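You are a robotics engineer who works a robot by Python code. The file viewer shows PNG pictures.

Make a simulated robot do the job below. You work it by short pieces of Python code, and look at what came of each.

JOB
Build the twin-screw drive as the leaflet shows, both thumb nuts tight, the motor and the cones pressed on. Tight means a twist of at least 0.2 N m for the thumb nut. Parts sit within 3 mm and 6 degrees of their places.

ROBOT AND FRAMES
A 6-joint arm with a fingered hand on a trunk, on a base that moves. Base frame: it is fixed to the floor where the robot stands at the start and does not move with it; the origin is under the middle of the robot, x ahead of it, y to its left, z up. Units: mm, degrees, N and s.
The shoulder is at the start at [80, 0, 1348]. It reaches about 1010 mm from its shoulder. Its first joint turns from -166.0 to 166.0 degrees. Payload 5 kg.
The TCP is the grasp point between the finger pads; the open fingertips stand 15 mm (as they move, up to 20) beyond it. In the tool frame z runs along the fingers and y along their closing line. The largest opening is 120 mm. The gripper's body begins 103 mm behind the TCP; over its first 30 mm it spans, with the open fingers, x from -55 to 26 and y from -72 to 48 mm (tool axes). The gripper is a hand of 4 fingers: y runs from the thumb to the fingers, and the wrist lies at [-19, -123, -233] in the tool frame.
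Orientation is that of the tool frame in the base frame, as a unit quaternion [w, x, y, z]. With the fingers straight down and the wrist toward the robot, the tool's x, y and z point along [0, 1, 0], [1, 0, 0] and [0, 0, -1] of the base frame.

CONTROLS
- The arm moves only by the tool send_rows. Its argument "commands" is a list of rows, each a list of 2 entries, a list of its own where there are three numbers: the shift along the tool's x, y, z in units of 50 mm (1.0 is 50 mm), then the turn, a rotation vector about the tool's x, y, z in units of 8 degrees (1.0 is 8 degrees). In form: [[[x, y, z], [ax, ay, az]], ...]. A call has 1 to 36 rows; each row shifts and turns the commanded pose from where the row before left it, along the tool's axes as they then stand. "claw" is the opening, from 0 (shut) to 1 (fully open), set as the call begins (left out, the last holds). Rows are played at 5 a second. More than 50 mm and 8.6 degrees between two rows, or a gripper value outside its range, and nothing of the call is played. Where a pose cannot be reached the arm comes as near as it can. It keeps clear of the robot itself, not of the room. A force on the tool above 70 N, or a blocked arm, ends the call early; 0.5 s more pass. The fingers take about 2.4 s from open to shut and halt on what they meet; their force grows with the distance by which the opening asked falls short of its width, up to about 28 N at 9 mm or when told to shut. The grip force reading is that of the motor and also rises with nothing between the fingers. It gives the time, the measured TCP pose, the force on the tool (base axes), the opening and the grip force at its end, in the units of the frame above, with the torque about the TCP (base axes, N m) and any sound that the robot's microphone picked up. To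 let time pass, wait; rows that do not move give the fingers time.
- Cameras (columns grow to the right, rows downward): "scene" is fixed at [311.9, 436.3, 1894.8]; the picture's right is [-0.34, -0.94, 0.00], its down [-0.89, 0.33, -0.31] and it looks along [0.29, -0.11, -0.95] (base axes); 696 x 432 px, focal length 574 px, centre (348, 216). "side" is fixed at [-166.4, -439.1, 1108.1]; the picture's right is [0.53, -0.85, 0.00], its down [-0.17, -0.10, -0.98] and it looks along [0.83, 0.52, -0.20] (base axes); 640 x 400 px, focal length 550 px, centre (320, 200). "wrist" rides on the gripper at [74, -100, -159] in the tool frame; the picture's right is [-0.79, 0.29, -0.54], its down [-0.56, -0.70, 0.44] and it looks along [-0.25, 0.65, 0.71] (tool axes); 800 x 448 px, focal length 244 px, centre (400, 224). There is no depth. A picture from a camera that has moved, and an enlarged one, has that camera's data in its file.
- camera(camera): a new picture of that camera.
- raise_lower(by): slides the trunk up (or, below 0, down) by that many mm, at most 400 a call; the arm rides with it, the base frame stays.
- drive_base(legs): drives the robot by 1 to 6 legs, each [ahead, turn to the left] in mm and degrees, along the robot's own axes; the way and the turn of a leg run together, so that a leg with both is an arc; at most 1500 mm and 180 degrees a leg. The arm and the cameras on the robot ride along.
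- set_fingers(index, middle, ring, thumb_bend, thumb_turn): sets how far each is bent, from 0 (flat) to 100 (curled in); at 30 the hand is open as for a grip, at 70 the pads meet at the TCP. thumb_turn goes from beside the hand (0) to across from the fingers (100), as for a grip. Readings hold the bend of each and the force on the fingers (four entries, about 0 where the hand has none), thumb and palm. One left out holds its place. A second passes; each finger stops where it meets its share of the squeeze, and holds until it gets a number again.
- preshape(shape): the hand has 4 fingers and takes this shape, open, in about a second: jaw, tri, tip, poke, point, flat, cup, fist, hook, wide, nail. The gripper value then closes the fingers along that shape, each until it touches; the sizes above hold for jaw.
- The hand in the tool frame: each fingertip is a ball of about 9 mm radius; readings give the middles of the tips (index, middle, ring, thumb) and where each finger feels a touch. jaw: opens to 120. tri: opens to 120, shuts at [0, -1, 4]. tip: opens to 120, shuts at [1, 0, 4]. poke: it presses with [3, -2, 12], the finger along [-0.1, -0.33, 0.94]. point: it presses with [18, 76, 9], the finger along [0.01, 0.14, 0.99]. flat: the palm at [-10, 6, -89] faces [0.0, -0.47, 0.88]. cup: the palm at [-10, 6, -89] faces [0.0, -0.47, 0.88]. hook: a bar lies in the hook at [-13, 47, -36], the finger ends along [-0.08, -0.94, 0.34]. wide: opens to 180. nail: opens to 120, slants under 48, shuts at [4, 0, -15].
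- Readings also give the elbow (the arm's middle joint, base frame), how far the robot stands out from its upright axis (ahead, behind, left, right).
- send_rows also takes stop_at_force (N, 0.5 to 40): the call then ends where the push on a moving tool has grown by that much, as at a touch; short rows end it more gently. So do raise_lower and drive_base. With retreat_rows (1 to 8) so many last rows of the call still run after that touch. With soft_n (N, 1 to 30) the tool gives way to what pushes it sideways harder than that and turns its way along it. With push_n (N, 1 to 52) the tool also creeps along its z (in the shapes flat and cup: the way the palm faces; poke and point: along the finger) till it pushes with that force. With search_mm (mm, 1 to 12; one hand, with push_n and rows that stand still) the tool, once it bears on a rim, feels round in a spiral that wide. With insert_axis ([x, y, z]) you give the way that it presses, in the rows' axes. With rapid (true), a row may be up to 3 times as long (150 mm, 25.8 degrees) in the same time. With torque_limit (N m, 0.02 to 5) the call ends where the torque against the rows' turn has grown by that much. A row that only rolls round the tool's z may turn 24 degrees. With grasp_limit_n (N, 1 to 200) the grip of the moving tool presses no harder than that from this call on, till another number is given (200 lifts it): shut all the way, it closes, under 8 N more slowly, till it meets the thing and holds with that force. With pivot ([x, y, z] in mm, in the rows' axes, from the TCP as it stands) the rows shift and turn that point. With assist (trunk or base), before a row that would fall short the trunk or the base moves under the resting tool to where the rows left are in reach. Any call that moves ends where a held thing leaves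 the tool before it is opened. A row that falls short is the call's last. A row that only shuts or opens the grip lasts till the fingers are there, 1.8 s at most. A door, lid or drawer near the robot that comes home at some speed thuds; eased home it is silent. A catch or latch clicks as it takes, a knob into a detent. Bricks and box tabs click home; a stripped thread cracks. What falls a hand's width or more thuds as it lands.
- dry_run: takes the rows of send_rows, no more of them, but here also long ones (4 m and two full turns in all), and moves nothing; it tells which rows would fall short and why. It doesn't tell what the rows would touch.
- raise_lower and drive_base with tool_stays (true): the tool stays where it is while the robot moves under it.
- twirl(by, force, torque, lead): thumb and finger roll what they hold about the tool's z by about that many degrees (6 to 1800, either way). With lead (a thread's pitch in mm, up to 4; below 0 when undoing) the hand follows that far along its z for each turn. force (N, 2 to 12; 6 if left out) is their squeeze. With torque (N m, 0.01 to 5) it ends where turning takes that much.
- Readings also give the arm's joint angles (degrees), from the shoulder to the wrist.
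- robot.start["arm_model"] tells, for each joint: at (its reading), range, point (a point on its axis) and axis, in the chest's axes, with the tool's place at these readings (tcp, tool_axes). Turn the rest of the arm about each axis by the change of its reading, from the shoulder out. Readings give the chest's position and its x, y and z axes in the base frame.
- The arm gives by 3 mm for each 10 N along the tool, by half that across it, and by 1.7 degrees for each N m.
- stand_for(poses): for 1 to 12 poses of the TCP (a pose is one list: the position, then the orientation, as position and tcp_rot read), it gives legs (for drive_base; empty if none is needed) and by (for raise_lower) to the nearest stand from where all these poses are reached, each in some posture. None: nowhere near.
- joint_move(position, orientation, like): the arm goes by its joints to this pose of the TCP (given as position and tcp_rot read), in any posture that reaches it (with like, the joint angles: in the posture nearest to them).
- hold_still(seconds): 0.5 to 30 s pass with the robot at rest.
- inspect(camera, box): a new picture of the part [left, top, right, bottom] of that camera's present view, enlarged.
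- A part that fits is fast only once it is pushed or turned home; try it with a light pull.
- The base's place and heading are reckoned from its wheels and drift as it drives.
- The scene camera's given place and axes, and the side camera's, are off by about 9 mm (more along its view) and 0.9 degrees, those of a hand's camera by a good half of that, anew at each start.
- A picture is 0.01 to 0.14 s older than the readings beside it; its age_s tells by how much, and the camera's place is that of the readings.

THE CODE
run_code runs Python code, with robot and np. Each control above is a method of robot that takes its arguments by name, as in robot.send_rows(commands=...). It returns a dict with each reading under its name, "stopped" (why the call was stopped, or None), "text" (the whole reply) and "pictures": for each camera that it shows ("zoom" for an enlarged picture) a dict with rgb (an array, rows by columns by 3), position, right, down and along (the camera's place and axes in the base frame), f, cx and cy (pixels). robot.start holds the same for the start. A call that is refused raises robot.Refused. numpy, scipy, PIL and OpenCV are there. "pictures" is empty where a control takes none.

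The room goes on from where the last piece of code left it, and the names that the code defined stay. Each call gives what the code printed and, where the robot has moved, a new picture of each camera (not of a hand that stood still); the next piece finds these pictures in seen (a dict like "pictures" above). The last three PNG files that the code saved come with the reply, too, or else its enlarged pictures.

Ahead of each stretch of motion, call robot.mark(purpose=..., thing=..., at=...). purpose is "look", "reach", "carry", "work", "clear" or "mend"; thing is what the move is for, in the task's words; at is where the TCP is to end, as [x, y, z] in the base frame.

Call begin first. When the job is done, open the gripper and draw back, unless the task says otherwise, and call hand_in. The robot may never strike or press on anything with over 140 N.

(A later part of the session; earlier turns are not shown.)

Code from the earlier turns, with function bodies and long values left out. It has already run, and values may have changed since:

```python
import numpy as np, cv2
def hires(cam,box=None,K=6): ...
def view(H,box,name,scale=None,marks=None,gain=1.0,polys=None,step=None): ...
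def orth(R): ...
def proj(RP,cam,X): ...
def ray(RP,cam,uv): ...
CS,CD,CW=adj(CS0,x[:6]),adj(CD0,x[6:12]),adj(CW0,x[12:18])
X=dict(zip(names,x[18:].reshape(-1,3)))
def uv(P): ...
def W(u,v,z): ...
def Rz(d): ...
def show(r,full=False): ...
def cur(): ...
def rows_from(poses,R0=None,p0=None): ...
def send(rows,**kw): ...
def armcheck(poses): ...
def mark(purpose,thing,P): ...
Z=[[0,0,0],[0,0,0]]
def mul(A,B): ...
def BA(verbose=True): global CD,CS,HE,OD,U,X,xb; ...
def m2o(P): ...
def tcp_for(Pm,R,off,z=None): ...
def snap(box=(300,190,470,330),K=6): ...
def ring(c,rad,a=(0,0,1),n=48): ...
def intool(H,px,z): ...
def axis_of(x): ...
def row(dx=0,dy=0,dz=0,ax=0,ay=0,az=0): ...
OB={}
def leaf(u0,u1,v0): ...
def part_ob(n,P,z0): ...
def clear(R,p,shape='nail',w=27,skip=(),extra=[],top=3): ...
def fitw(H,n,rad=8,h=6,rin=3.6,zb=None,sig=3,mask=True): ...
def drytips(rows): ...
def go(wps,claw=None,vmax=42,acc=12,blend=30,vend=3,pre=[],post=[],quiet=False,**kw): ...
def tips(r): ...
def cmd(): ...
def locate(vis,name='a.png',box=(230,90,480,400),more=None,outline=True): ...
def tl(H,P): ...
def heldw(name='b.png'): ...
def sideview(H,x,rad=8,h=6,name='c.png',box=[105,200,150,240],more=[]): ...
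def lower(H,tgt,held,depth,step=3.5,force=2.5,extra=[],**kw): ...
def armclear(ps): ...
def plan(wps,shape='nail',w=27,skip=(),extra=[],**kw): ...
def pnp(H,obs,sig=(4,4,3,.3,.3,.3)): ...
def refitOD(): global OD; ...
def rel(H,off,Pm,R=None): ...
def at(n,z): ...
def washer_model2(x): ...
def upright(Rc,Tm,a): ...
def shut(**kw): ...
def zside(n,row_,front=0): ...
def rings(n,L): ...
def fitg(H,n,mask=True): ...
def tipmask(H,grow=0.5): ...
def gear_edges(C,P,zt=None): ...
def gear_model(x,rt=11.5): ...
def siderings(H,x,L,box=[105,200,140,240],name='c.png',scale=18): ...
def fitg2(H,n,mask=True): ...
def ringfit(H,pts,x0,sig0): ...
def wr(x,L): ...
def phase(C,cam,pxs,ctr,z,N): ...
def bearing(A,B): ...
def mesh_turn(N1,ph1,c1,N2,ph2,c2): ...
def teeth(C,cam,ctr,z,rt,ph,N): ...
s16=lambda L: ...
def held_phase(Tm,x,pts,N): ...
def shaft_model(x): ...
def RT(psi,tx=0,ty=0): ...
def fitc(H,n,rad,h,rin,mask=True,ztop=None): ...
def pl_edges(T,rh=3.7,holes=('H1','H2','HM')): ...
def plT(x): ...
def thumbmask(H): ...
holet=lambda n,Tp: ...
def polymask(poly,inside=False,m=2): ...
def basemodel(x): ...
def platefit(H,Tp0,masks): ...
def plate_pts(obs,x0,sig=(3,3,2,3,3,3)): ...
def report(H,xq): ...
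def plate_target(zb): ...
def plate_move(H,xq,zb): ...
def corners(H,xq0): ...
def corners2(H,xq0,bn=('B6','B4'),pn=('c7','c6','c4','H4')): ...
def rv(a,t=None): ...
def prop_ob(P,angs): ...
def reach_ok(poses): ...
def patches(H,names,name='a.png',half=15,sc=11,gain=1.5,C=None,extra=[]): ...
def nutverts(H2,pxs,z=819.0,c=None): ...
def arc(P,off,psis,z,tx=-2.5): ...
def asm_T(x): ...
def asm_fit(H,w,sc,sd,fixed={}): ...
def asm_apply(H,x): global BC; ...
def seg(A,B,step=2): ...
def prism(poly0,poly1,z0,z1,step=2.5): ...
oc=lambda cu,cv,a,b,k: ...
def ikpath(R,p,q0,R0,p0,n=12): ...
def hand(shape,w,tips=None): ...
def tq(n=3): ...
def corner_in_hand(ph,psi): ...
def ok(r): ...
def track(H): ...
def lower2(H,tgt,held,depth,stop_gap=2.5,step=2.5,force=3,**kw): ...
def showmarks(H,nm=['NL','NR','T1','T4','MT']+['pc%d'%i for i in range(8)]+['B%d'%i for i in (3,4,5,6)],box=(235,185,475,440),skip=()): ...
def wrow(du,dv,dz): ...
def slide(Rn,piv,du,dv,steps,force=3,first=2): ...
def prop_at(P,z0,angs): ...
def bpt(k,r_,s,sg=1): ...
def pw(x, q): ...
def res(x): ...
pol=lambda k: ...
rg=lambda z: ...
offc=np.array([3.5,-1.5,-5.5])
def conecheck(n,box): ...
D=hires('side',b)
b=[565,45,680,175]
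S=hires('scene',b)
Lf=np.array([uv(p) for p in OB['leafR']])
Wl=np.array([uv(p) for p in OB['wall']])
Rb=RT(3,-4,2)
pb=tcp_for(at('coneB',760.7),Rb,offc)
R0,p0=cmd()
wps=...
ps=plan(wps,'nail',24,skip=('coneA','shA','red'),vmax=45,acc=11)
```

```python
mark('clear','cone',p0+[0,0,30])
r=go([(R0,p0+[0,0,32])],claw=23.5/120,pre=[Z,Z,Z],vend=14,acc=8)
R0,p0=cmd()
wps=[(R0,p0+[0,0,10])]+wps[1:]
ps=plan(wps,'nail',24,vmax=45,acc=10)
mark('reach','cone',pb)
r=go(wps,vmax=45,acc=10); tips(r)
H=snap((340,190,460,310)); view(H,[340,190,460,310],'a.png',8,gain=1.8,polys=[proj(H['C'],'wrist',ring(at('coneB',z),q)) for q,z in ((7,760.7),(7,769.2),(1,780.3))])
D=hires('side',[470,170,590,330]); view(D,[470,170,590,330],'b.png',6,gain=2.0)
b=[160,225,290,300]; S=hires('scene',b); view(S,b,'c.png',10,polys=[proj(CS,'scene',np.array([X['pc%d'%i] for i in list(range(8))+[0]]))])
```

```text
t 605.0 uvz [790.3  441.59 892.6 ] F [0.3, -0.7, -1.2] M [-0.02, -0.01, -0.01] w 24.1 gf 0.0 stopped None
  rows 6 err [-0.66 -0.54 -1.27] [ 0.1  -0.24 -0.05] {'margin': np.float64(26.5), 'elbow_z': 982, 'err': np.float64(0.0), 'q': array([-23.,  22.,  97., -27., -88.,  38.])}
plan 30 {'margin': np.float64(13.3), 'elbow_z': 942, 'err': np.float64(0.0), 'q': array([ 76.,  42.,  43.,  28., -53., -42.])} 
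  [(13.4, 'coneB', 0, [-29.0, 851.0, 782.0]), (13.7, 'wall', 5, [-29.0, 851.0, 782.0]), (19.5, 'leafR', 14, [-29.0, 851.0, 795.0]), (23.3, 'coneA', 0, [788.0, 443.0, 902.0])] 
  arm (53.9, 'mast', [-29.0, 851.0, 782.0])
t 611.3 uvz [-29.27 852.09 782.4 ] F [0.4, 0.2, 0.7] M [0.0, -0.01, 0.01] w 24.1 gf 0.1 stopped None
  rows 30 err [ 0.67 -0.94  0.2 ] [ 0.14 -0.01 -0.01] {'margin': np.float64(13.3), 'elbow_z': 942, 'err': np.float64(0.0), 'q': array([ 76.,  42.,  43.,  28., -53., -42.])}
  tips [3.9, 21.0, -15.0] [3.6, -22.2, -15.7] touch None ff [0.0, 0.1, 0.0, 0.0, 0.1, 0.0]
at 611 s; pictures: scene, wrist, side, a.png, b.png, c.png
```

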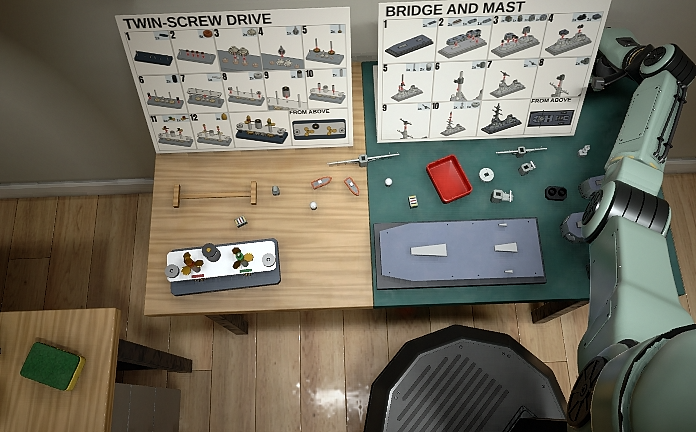

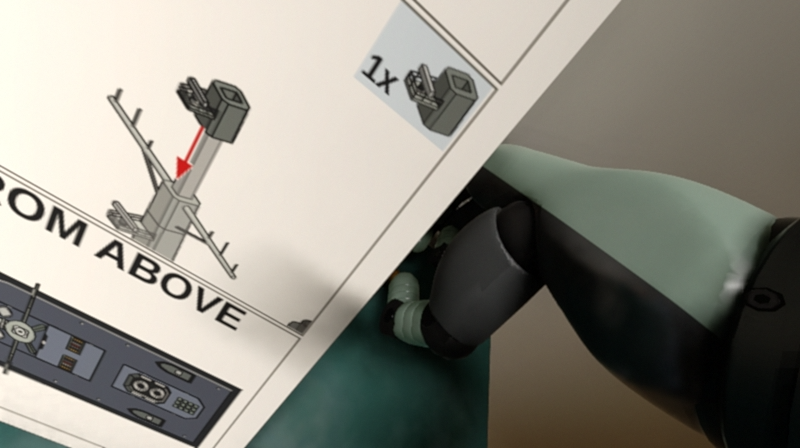

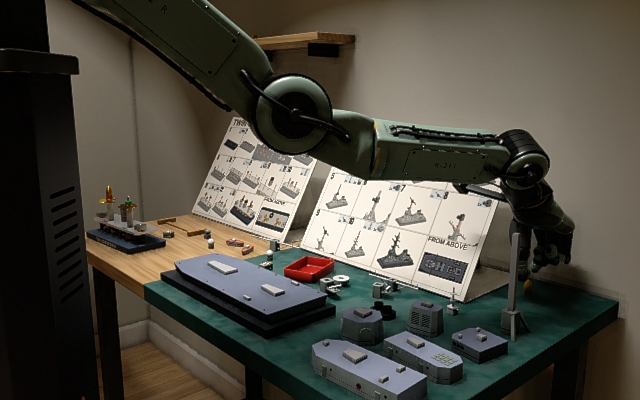

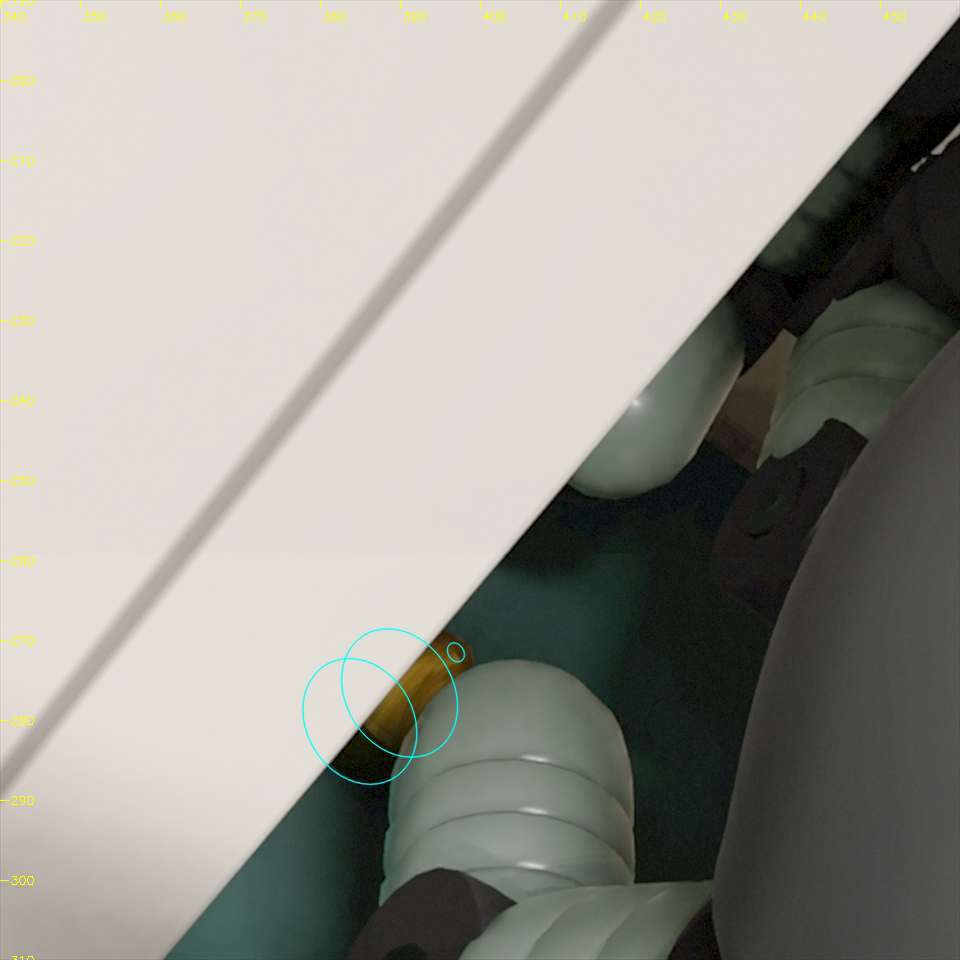

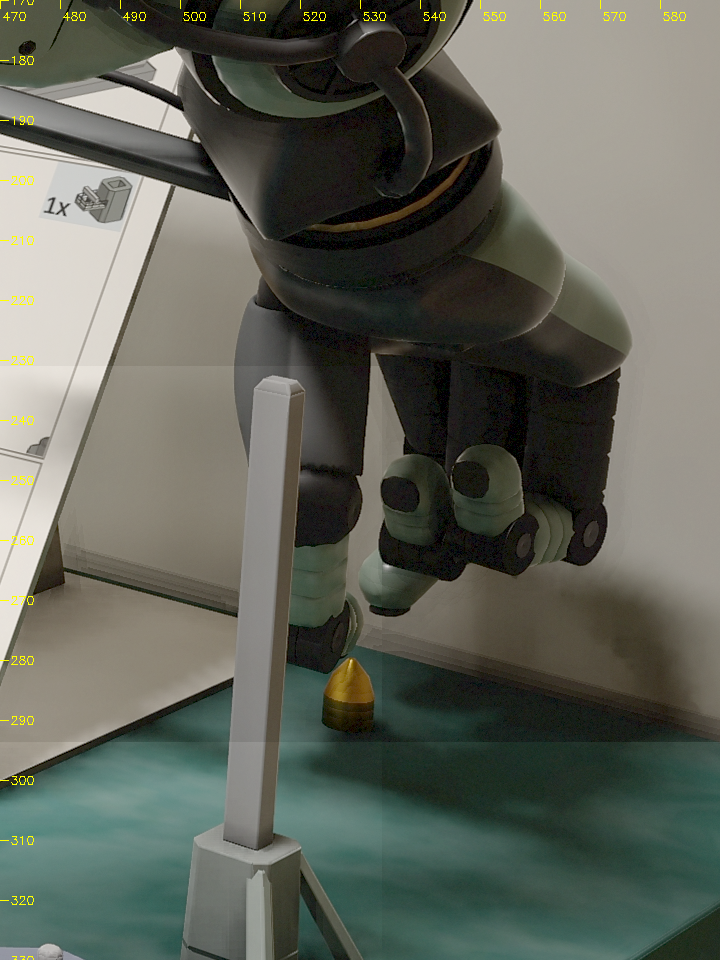

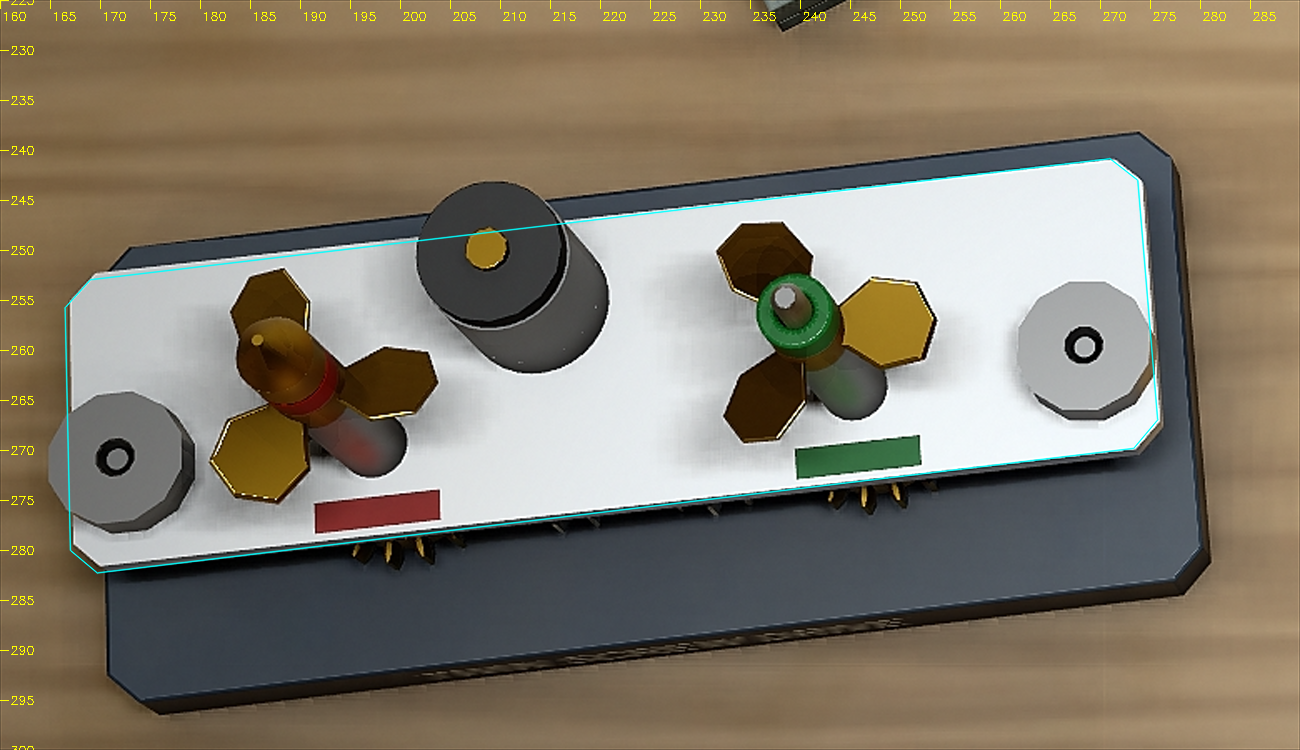

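```python
view(H,[375,258,412,296],'a.png',24,gain=2.6,polys=[proj(H['C'],'wrist',ring(at('coneB',z),q)) for q,z in ((7,760.7),(1,780.3))])
T=mul(OD,H['T'])
tp=[T[1]+T[0]@np.array(q) for q in ([3.9,21.0,-15.0],[3.6,-22.2,-15.7],[-11.5,-4,-55],[-33,-8,-65])]
b=[510,240,555,298]; D=hires('side',b); view(D,b,'b.png',16,gain=2.2,marks=proj(CD,'side',np.array(tp)),polys=[proj(CD,'side',ring(tp[0],9.3,ray(CD,'side',(535,267))[1]))])
```

```text
at 611 s; pictures: a.png, b.png
```

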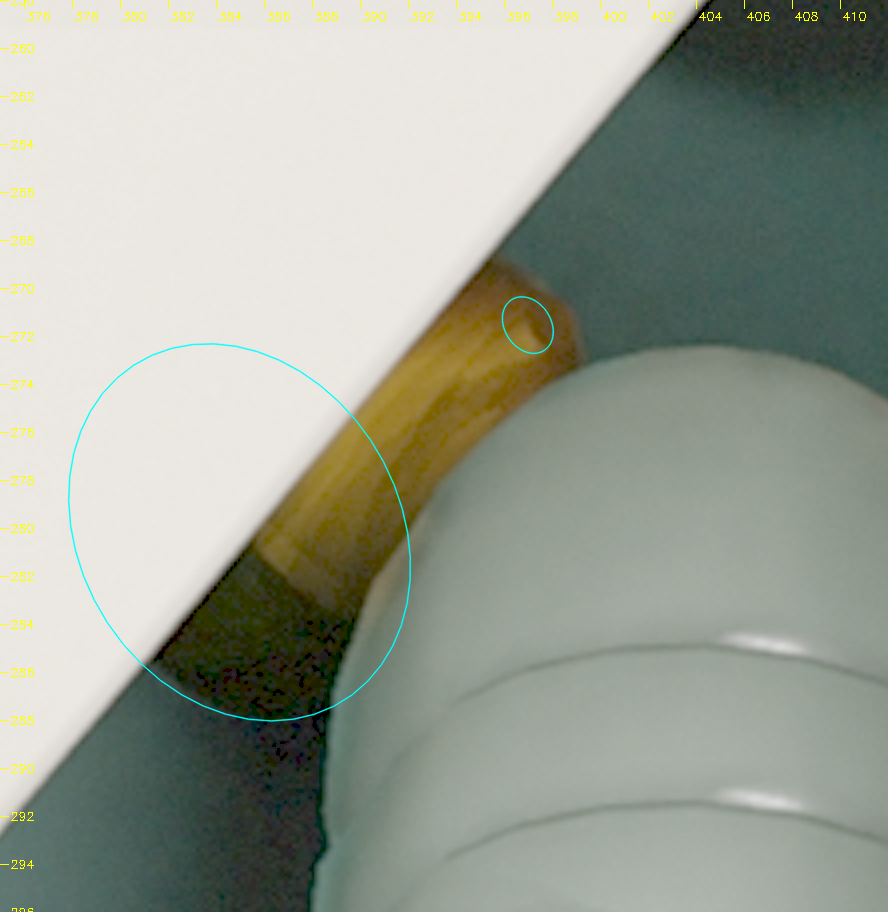

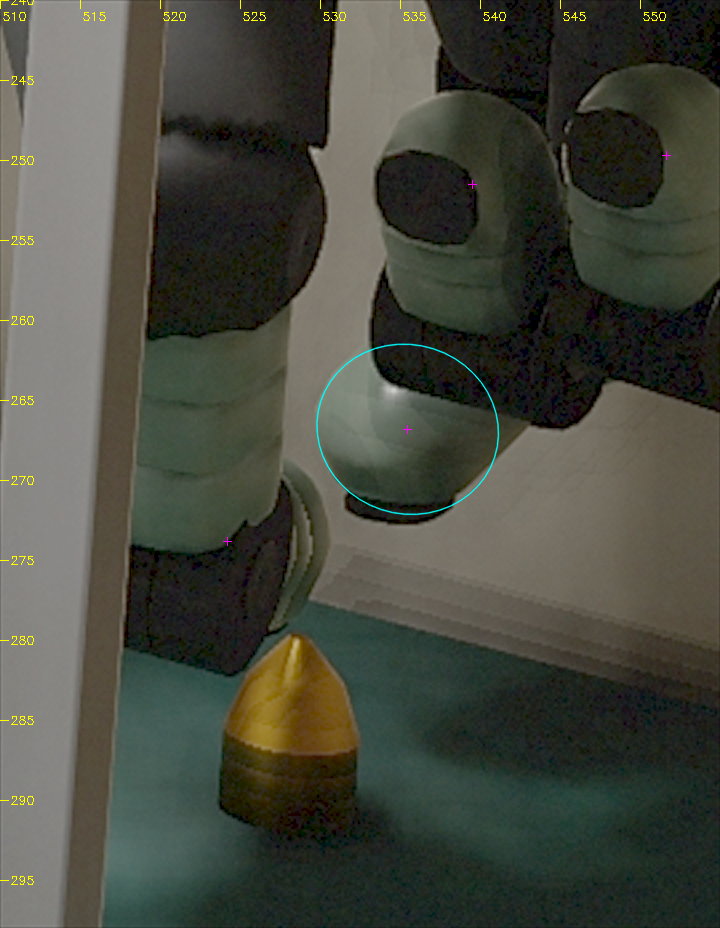

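```python
T=mul(OD,H['T']); dn=T[0].T@np.array([0,0,-1.])
t=intool(H,(397.8,271.4),780.3)+dn*19.6; d=t-offc
lag=cur()[0].T@(cur()[1]-cmd()[1]); print(t,d,lag)
d=d+0.3*lag
r=send([row(*(d*k)) for k in (.2,.2,.2,.18,.12,.1)]+[row(*(dn*1.5))]*2,stop_at_force=2.5); show(r); tips(r)
H=snap((350,220,450,310)); view(H,[365,235,435,300],'a.png',13,gain=2.4,polys=[proj(HE,'wrist',ring(offc-dn*z,q,-dn)) for q,z in ((7,0),(7,8.5),(1,19.6))])
T=mul(OD,H['T']); tp=[T[1]+T[0]@np.array(q) for q in (r['fingertips'][0],r['fingertips'][3])]
b=[505,250,555,305]; D=hires('side',b); view(D,b,'b.png',16,gain=2.2,marks=proj(CD,'side',np.array(tp)))
print('cone base in tool by map',T[0].T@(at('coneB',760.7)-T[1]))
```

```text
[ 2.6  -3.56 21.12] [-0.9  -2.06 26.62] [-0.97  0.74  0.33]
t 613.7 uvz [-28.71 852.55 754.9 ] F [0.5, 0.6, 0.2] M [-0.01, 0.02, 0.01] w 24.7 gf 0.0 stopped stopped in row 8: the force on the tool changed by as much as was asked; the commanded pose now lies on the row's line, as far along as the tool got
  tips [3.9, 21.0, -15.0] [2.9, -21.9, -16.8] touch [-, -, -, [1.9, -22.8, -6.6]] ff [0.0, 0.1, 0.0, 0.0, 0.4, 0.1]
cone base in tool by map [ 4.3  -2.49 -6.17]
at 614 s; pictures: scene, wrist, side, a.png, b.png
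```

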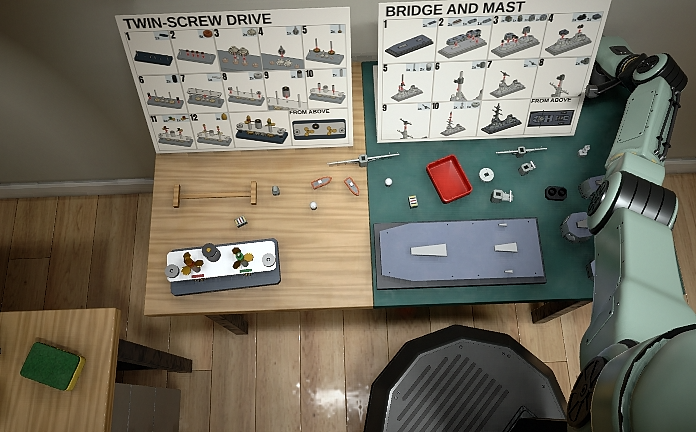

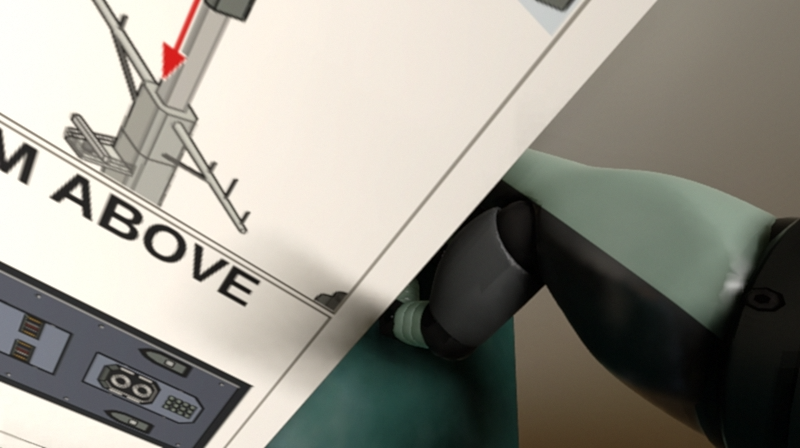

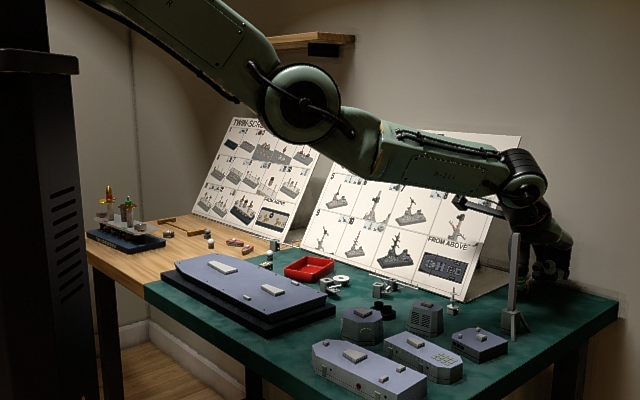

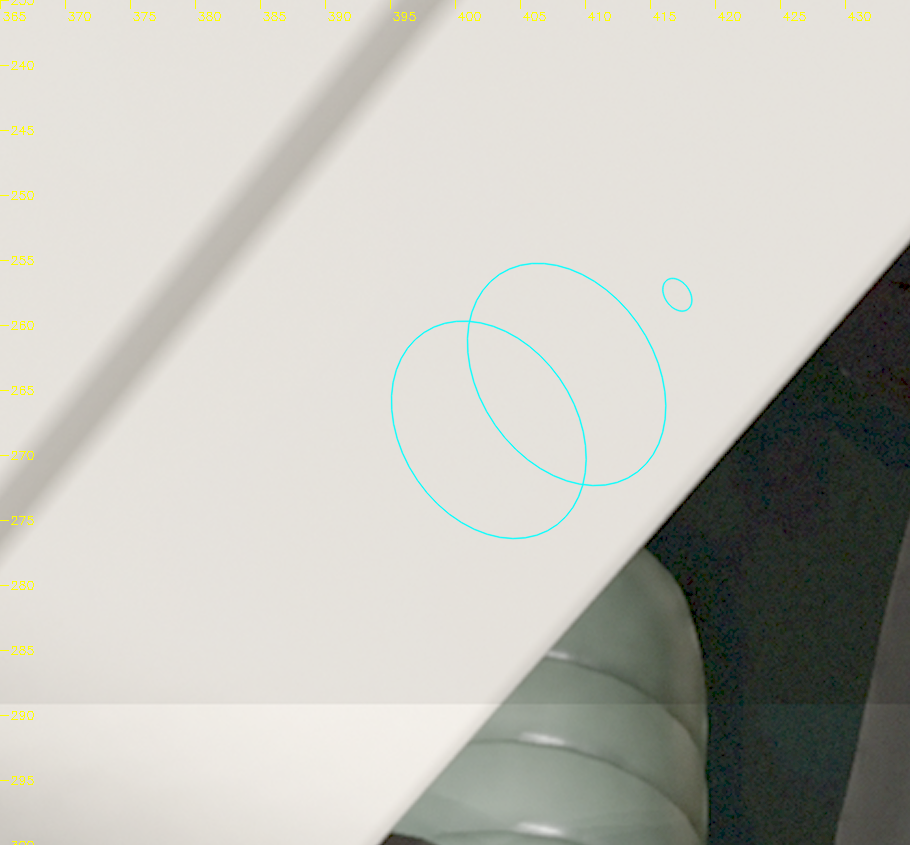

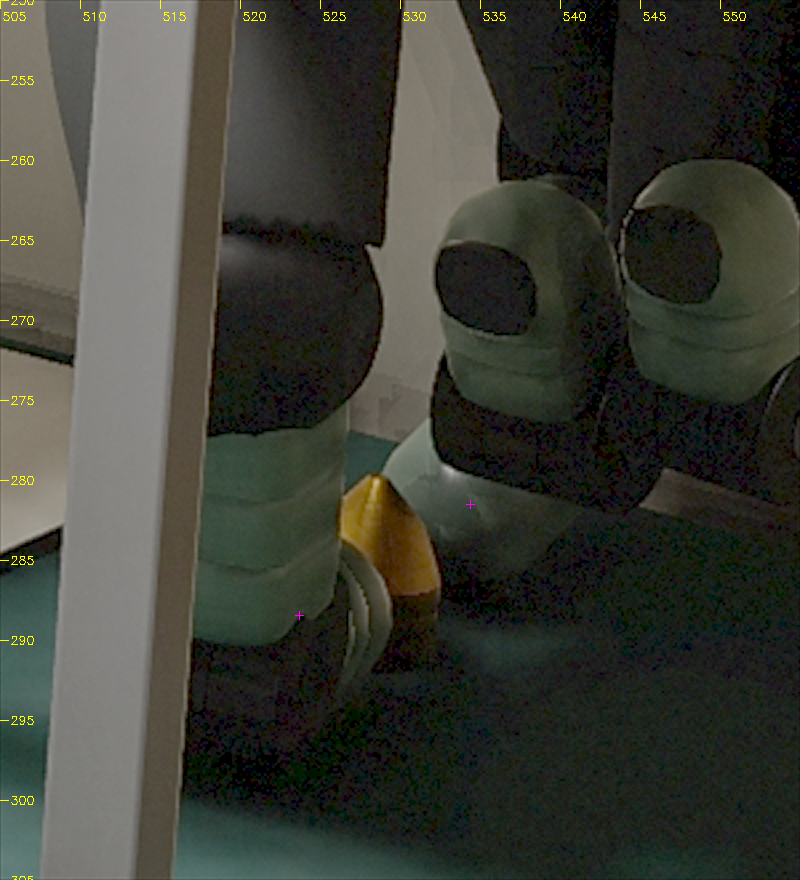

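```python
r=send([Z,Z,Z,Z],claw=0,grasp_limit_n=7,push_n=3); show(r); tips(r)
if r['finger forces'][0]<4: r=send([Z,Z],claw=0,grasp_limit_n=7); show(r); tips(r)
b=[505,250,555,305]; D=hires('side',b); view(D,b,'b.png',16,gain=2.2)
R0,p0=cmd(); Rc2=RT(25,-3.5,1); dns=Rc2.T@np.array([0,0,-1.]); botc=np.array([3.3,-3.2,-7.3])
ex=[(botc-dns*12,botc-dns*6,7)]
ph=tcp_for(at('T4',882.5),Rc2,botc)
wps=[(R0,p0+[0,0,55]),(Rb,m2o(W(-36,835,860))),(Rb,m2o(W(-38,745,935))),(Rb,m2o(W(40,680,945))),(RT(12,-3.8,1.5),m2o(W(400,560,925))),(Rc2,m2o(W(660,460,908))),(Rc2,ph+[0,0,20]),(Rc2,ph)]
ps=plan(wps,'nail',10,extra=ex,skip=('coneB',),vmax=42,acc=8); print(uv(ph))
print(robot.dry_run(commands=rows_from(ps,R0,p0))['text'][:200])
```

```text
t 615.8 uvz [-27.97 851.9  753.8 ] F [-0.6, 0.4, 2.9] M [0.03, 0.02, 0.03] w 9.5 gf 7.1 stopped None
  tips [5.3, 12.6, -14.7] [3.1, -16.5, -17.3] touch [[5.4, 4.7, -14.4], -, -, [3.1, -9.7, -13.5]] ff [5.2, 0.0, 0.1, 0.1, 7.4, 0.0]
plan 31 {'margin': np.float64(10.7), 'elbow_z': 940, 'err': np.float64(0.0), 'q': array([-17.,  10., 112., -24., -88.,  33.])} 
  [(5.5, 'shB', 19, [700.0, 449.0, 875.0]), (13.1, 'wall', 5, [-28.0, 852.0, 762.0]), (14.4, 'green', 0, [700.0, 449.0, 875.0]), (19.5, 'leafR', 14, [-28.0, 852.0, 777.0])] 
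  arm (36.5, 'mast', [-28.0, 852.0, 762.0])
[700.24 448.99 875.35]
every row is in reach
fingertips at the last pose, as now bent (base frame): [[649.0, 540.0, 891.0], [633.0, 520.0, 944.0], [632.0, 499.0, 952.0], [621.0, 535.0, 892.0]]
at 616 s; pictures: scene, wrist, side, b.png
```

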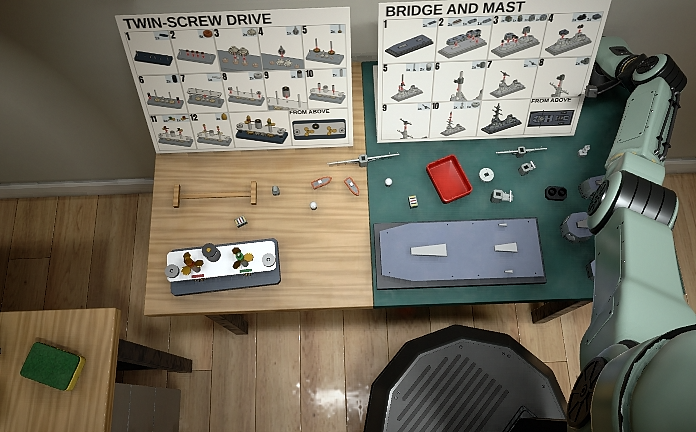

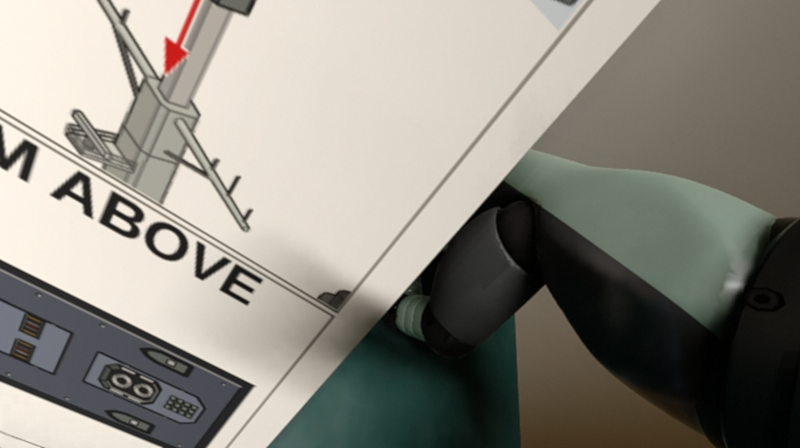

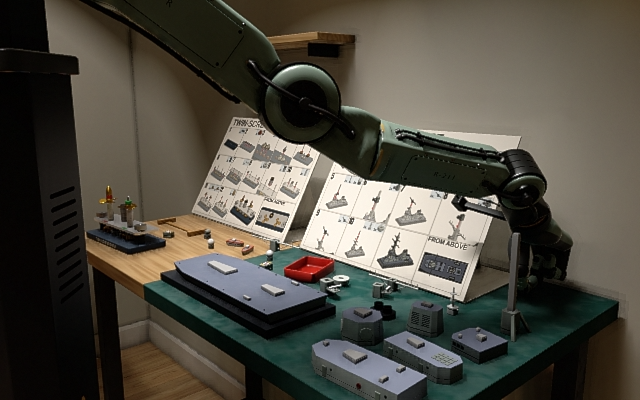

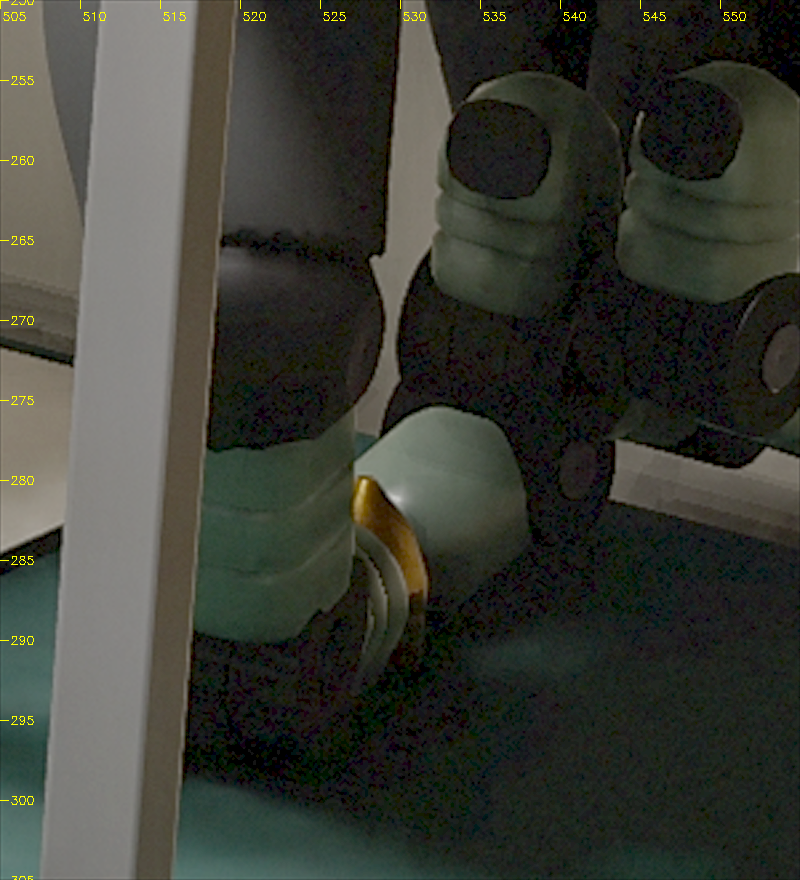

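```python
OB.pop('coneB',None)
mark('carry','cone',ph-[0,0,16])
r=go(wps,vmax=42,acc=8); tips(r)
H=snap((200,130,460,400)); H['cmd']=cmd()
showmarks(H,box=(205,135,455,395),skip=('T1','T4','pc1','pc2'))
view(H,[360,235,440,305],'b.png',12,gain=2.0,marks=[H['pp']['T4']])
D=hires('side',[110,173,148,210]); view(D,[110,173,148,210],'c.png',22,gain=2.0,polys=[proj(CD,'side',ring(X['T4'],3))])
```

```text
t 622.4 uvz [699.08 448.46 875.4 ] F [0.1, 0.5, -0.9] M [-0.02, -0.01, -0.02] w 8.0 gf 7.1 stopped None
  rows 31 err [-0.85 -0.95  0.05] [ 0.15  0.12 -0.36] {'margin': np.float64(10.7), 'elbow_z': 940, 'err': np.float64(0.0), 'q': array([-17.,  10., 112., -24., -88.,  33.])}
  tips [4.9, 11.1, -14.7] [3.1, -16.5, -17.3] touch [[5.3, 4.8, -14.3], -, -, [2.9, -9.0, -14.7]] ff [5.3, 0.0, 0.0, 0.0, 5.2, 0.0]
{'NL': [271.3, 184.5], 'NR': [398.8, 328.0], 'MT': [353.7, 219.3], 'pc0': [297.4, 174.6], 'pc3': [393.0, 350.4], 'pc4': [386.6, 350.8], 'pc5': [246.9, 193.2], 'pc6': [248.5, 187.5], 'pc7': [290.7, 172.6], 'B3': [368.5, 372.8], 'B4': [361.0, 373.6], 'B5': [223.1, 217.4], 'B6': [224.7, 209.9]}
at 622 s; pictures: scene, wrist, side, a.png, b.png, c.png
```

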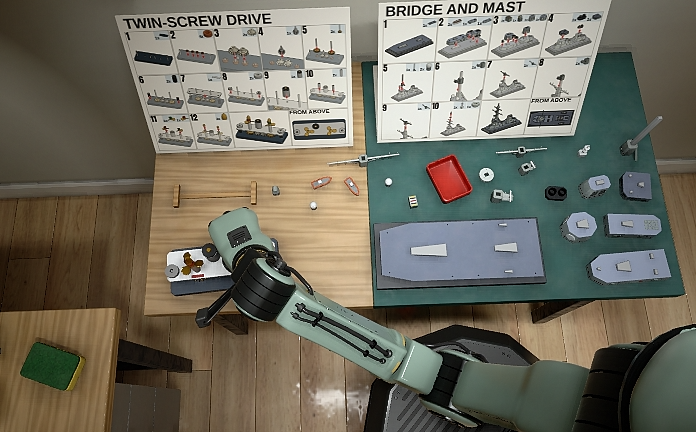

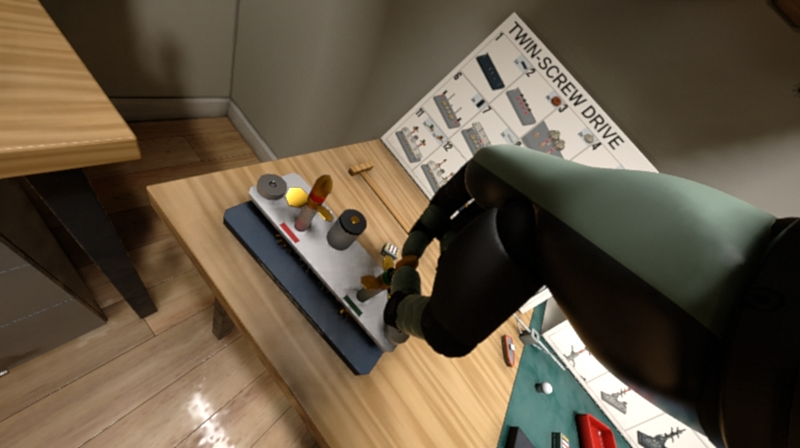

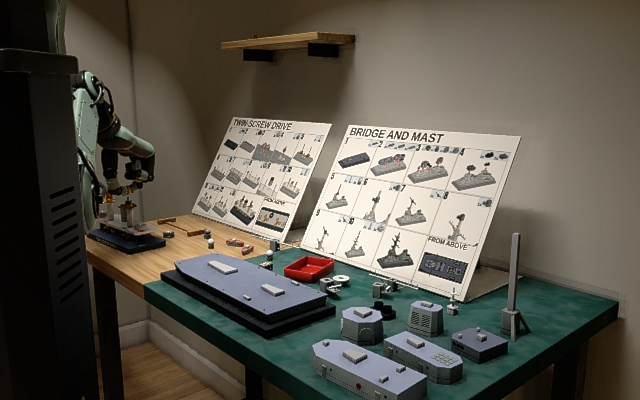

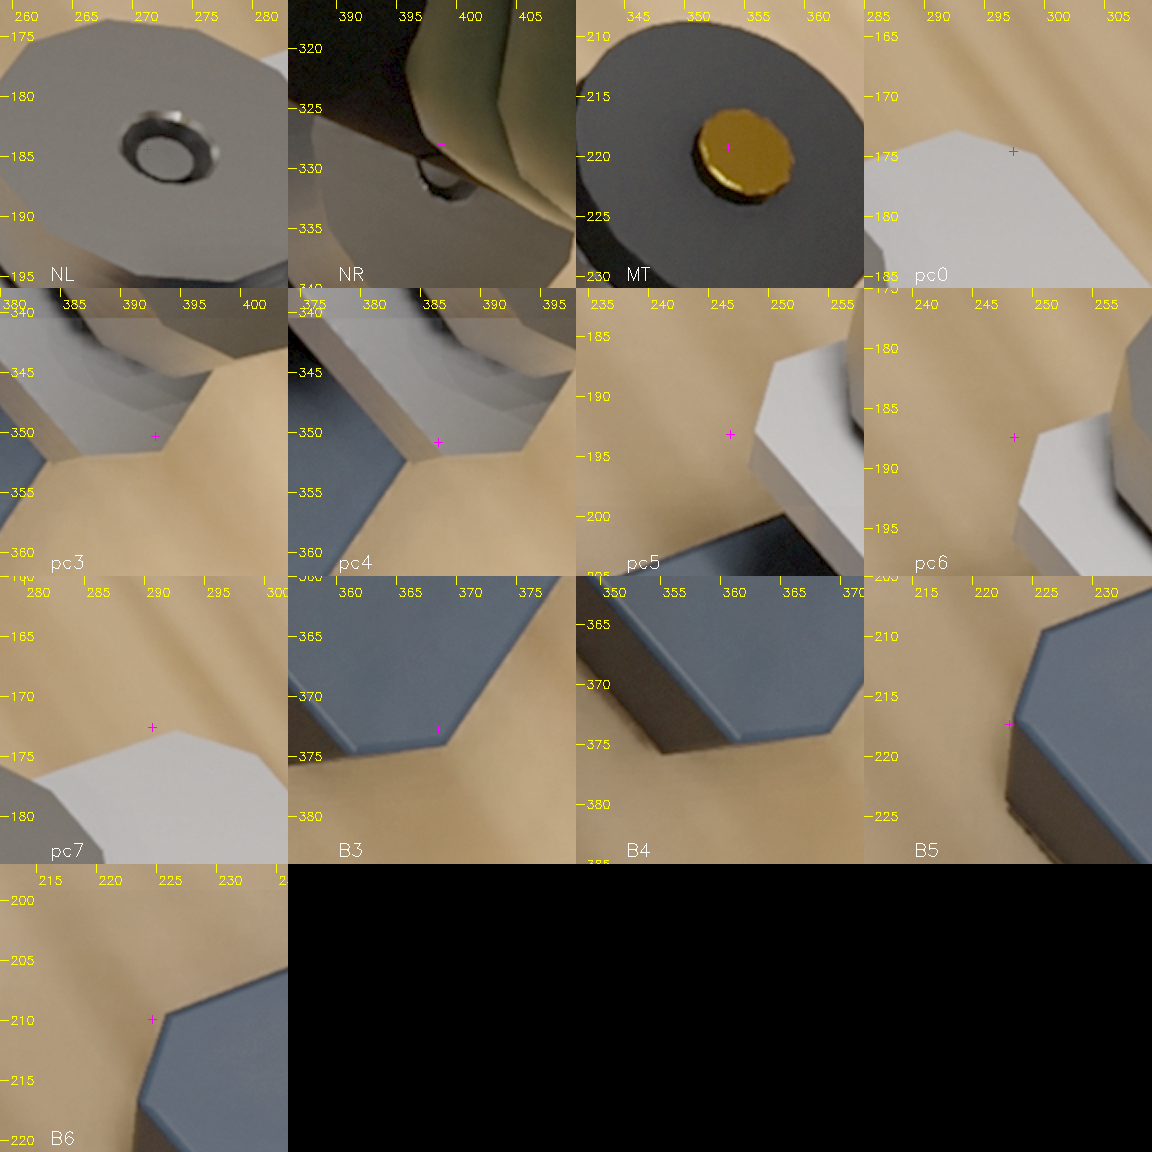

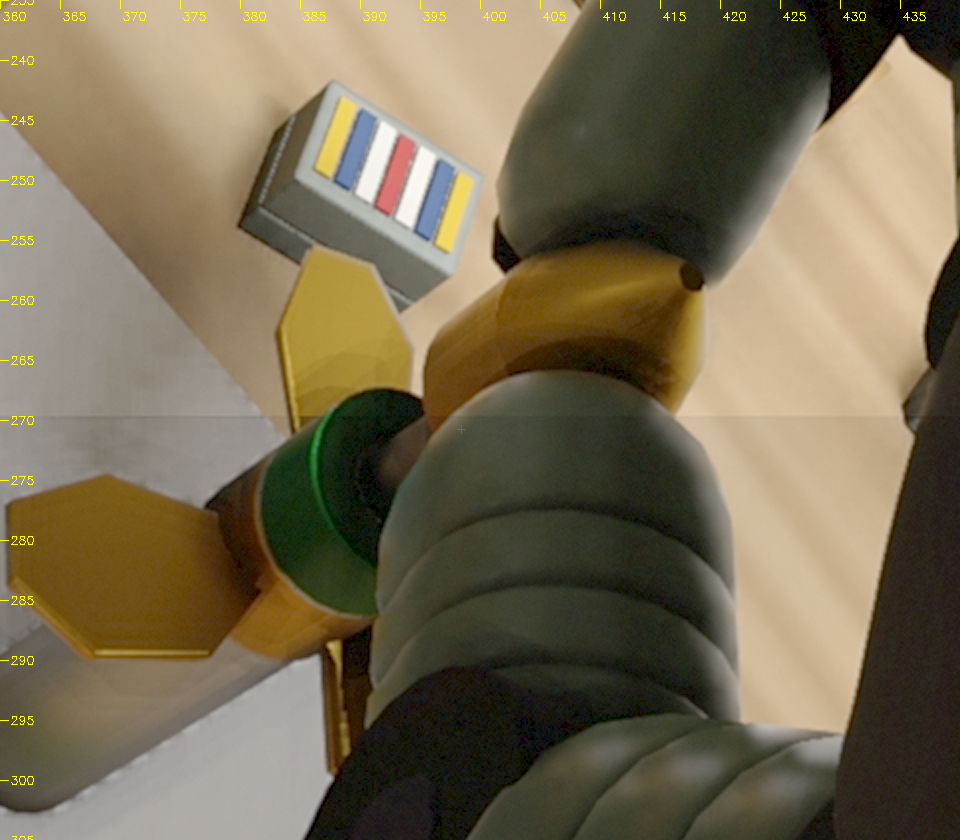

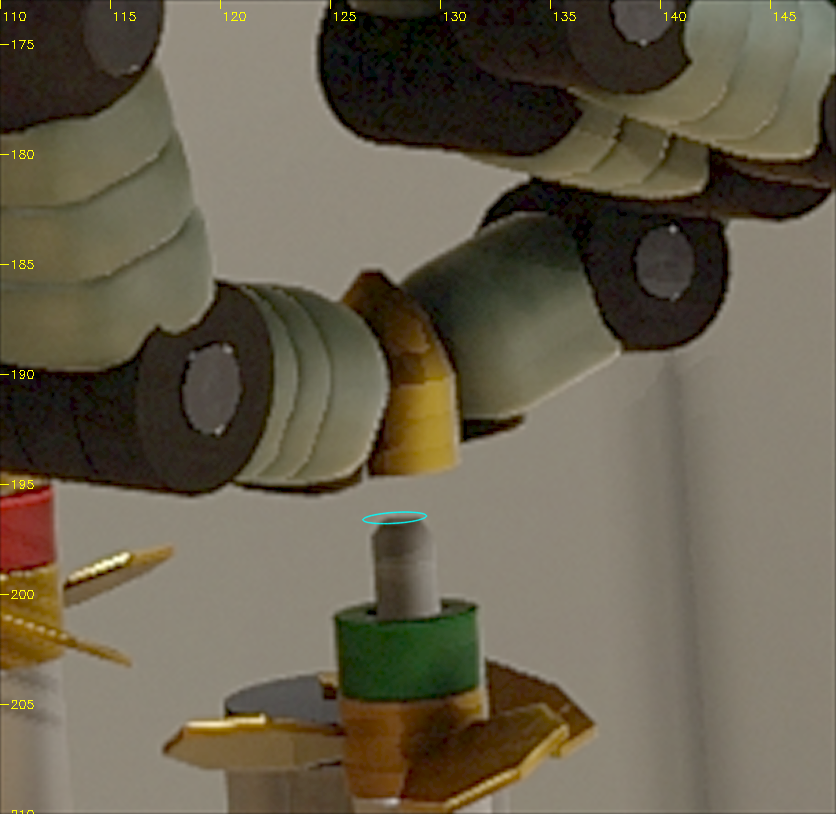

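```python
pnp(H,{'pc0':(299.4,174.9),'pc7':(292.8,172.85),'pc3':(393.4,351.65),'pc4':(387.1,352.0),'pc5':(249.0,192.8),'pc6':(250.6,187.15),'MT':(355.35,219.7)})
so=np.array([0.35,0.18])
pts=[('wrist',0,19.6,[(417.5,257.9)],0.2),
('wrist',7,0,[(395.2,267),(396,263.3),(395.8,270.5)],0.25),
('wrist',7,8.5,[(401.4,261.5),(402.2,258.2)],0.4),
('side',0,0,[np.array([127.65,194.25])-so],0.08),('side',0,19.6,[np.array([126.9,185.4])-so],0.08)]
a0=-dns; x0=list(botc)+[np.degrees(np.arctan2(a0[0],-a0[2])),np.degrees(np.arctan2(a0[1],-a0[2]))]
xs=ringfit(H,pts,x0,np.array([3,3,3,4,4]))
a=axis_of(xs); T=H['Tm']; print('bottom',uv(T[1]+T[0]@xs[:3]),'top',uv(T[1]+T[0]@(xs[:3]+a*19.6)),'pin',uv(X['T4']),'tilt',np.degrees(np.arccos((T[0]@a)[2])), uv(cur()[1])-uv(cmd()[1]))
L=[(7,0),(7,8.5),(1,19.6)]
view(H,[360,235,440,305],'b.png',12,gain=2.2,polys=[proj(HE,'wrist',ring(xs[:3]+a*z,q,a)) for q,z in L]+[proj(H['C2'],'wrist',ring(at('T4',z),q)) for q,z in ((7,866.3),(7,858.5),(3,874))])
```

```text
pnp [ 0.13  1.26 -0.49 -0.15 -0.1   0.55] [ 0.  -0.1 -0.1 -0.1  0.1 -0.  -0.  -0.  -0.   0.1  0.   0.  -0.   0.1]
  x [ 3.65 -3.18 -6.72  2.85  5.81] sd [0.18 0.26 0.16 0.92 1.14] res [-1.1  0.8 -0.3  0.3  0.1 -0.9 -0.2  0.1 -0.7  1.8 -0.8]
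bottom [705.7  441.53 881.1 ] top [706.59 441.98 900.67] pin [705.25 442.36 875.4 ] tilt 2.9129926730814066 [-1.42 -1.02 -0.07]
at 622 s; pictures: scene, wrist, side, b.png
```

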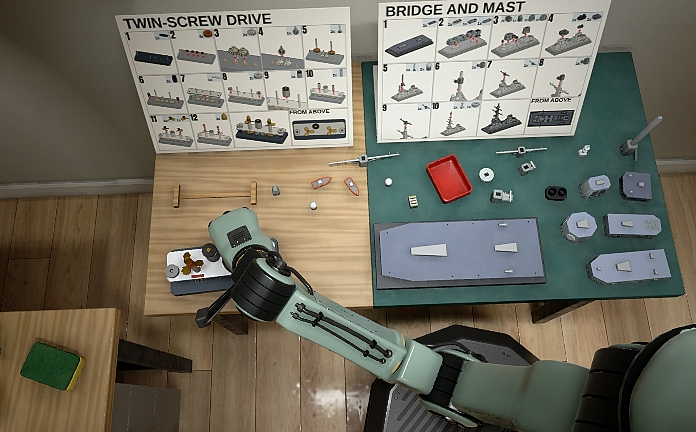

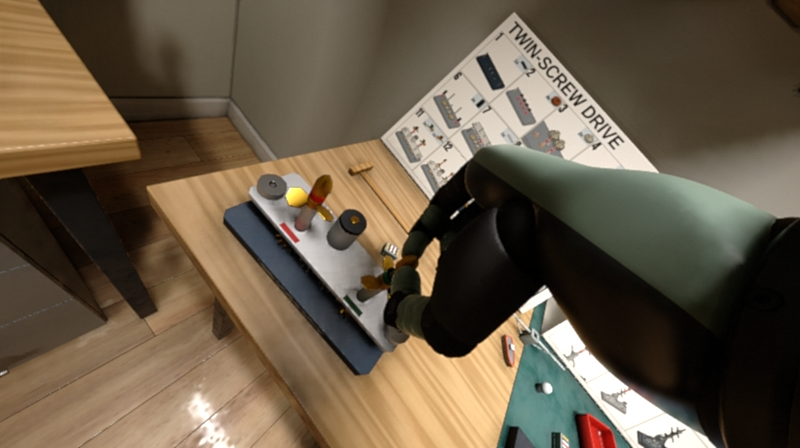

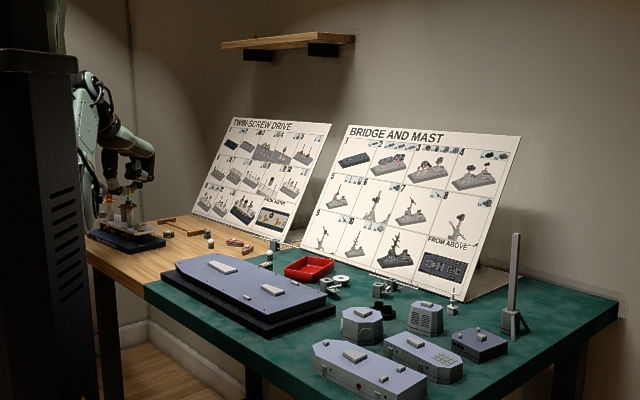

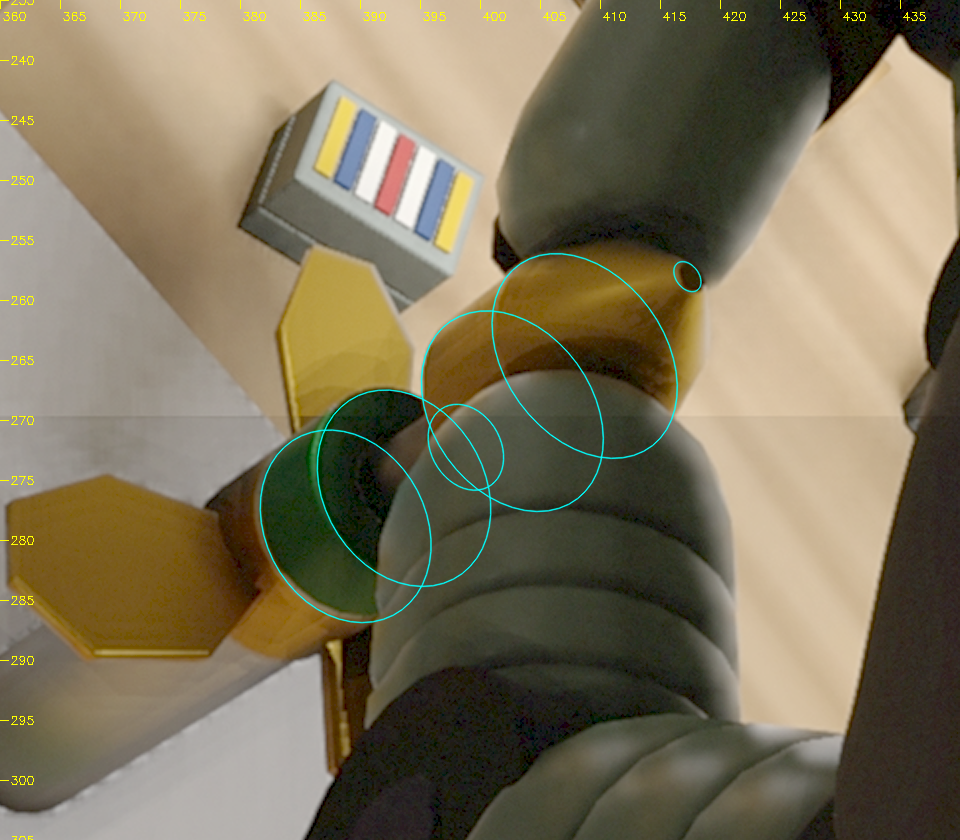

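```python
Ru=upright(H['cmd'][0],H['Tm'],a); Rn=orth(cmd()[0]*0.35+Ru*0.65)
r=slide(Rn,xs,-0.85,0.5,[2,2.5,2.5,2.5,2.5,2.2],first=1.5)
conecheck('T4',[111,181,147,213])
```

```text
t 624.2 uvz [699.32 449.54 859.5 ] F [-0.2, 0.2, 0.8] M [0.04, -0.01, 0.0] w 8.1 gf 7.2 stopped None
  tips [4.9, 11.1, -14.7] [3.1, -16.5, -17.3] touch [[4.4, 5.4, -14.2], -, -, [3.0, -8.9, -15.2]] ff [5.6, 0.0, 0.0, 0.0, 5.8, 0.0]
  went [  0.2   1.1 -15.9]
at 624 s; pictures: scene, wrist, side, c.png, b.png
```

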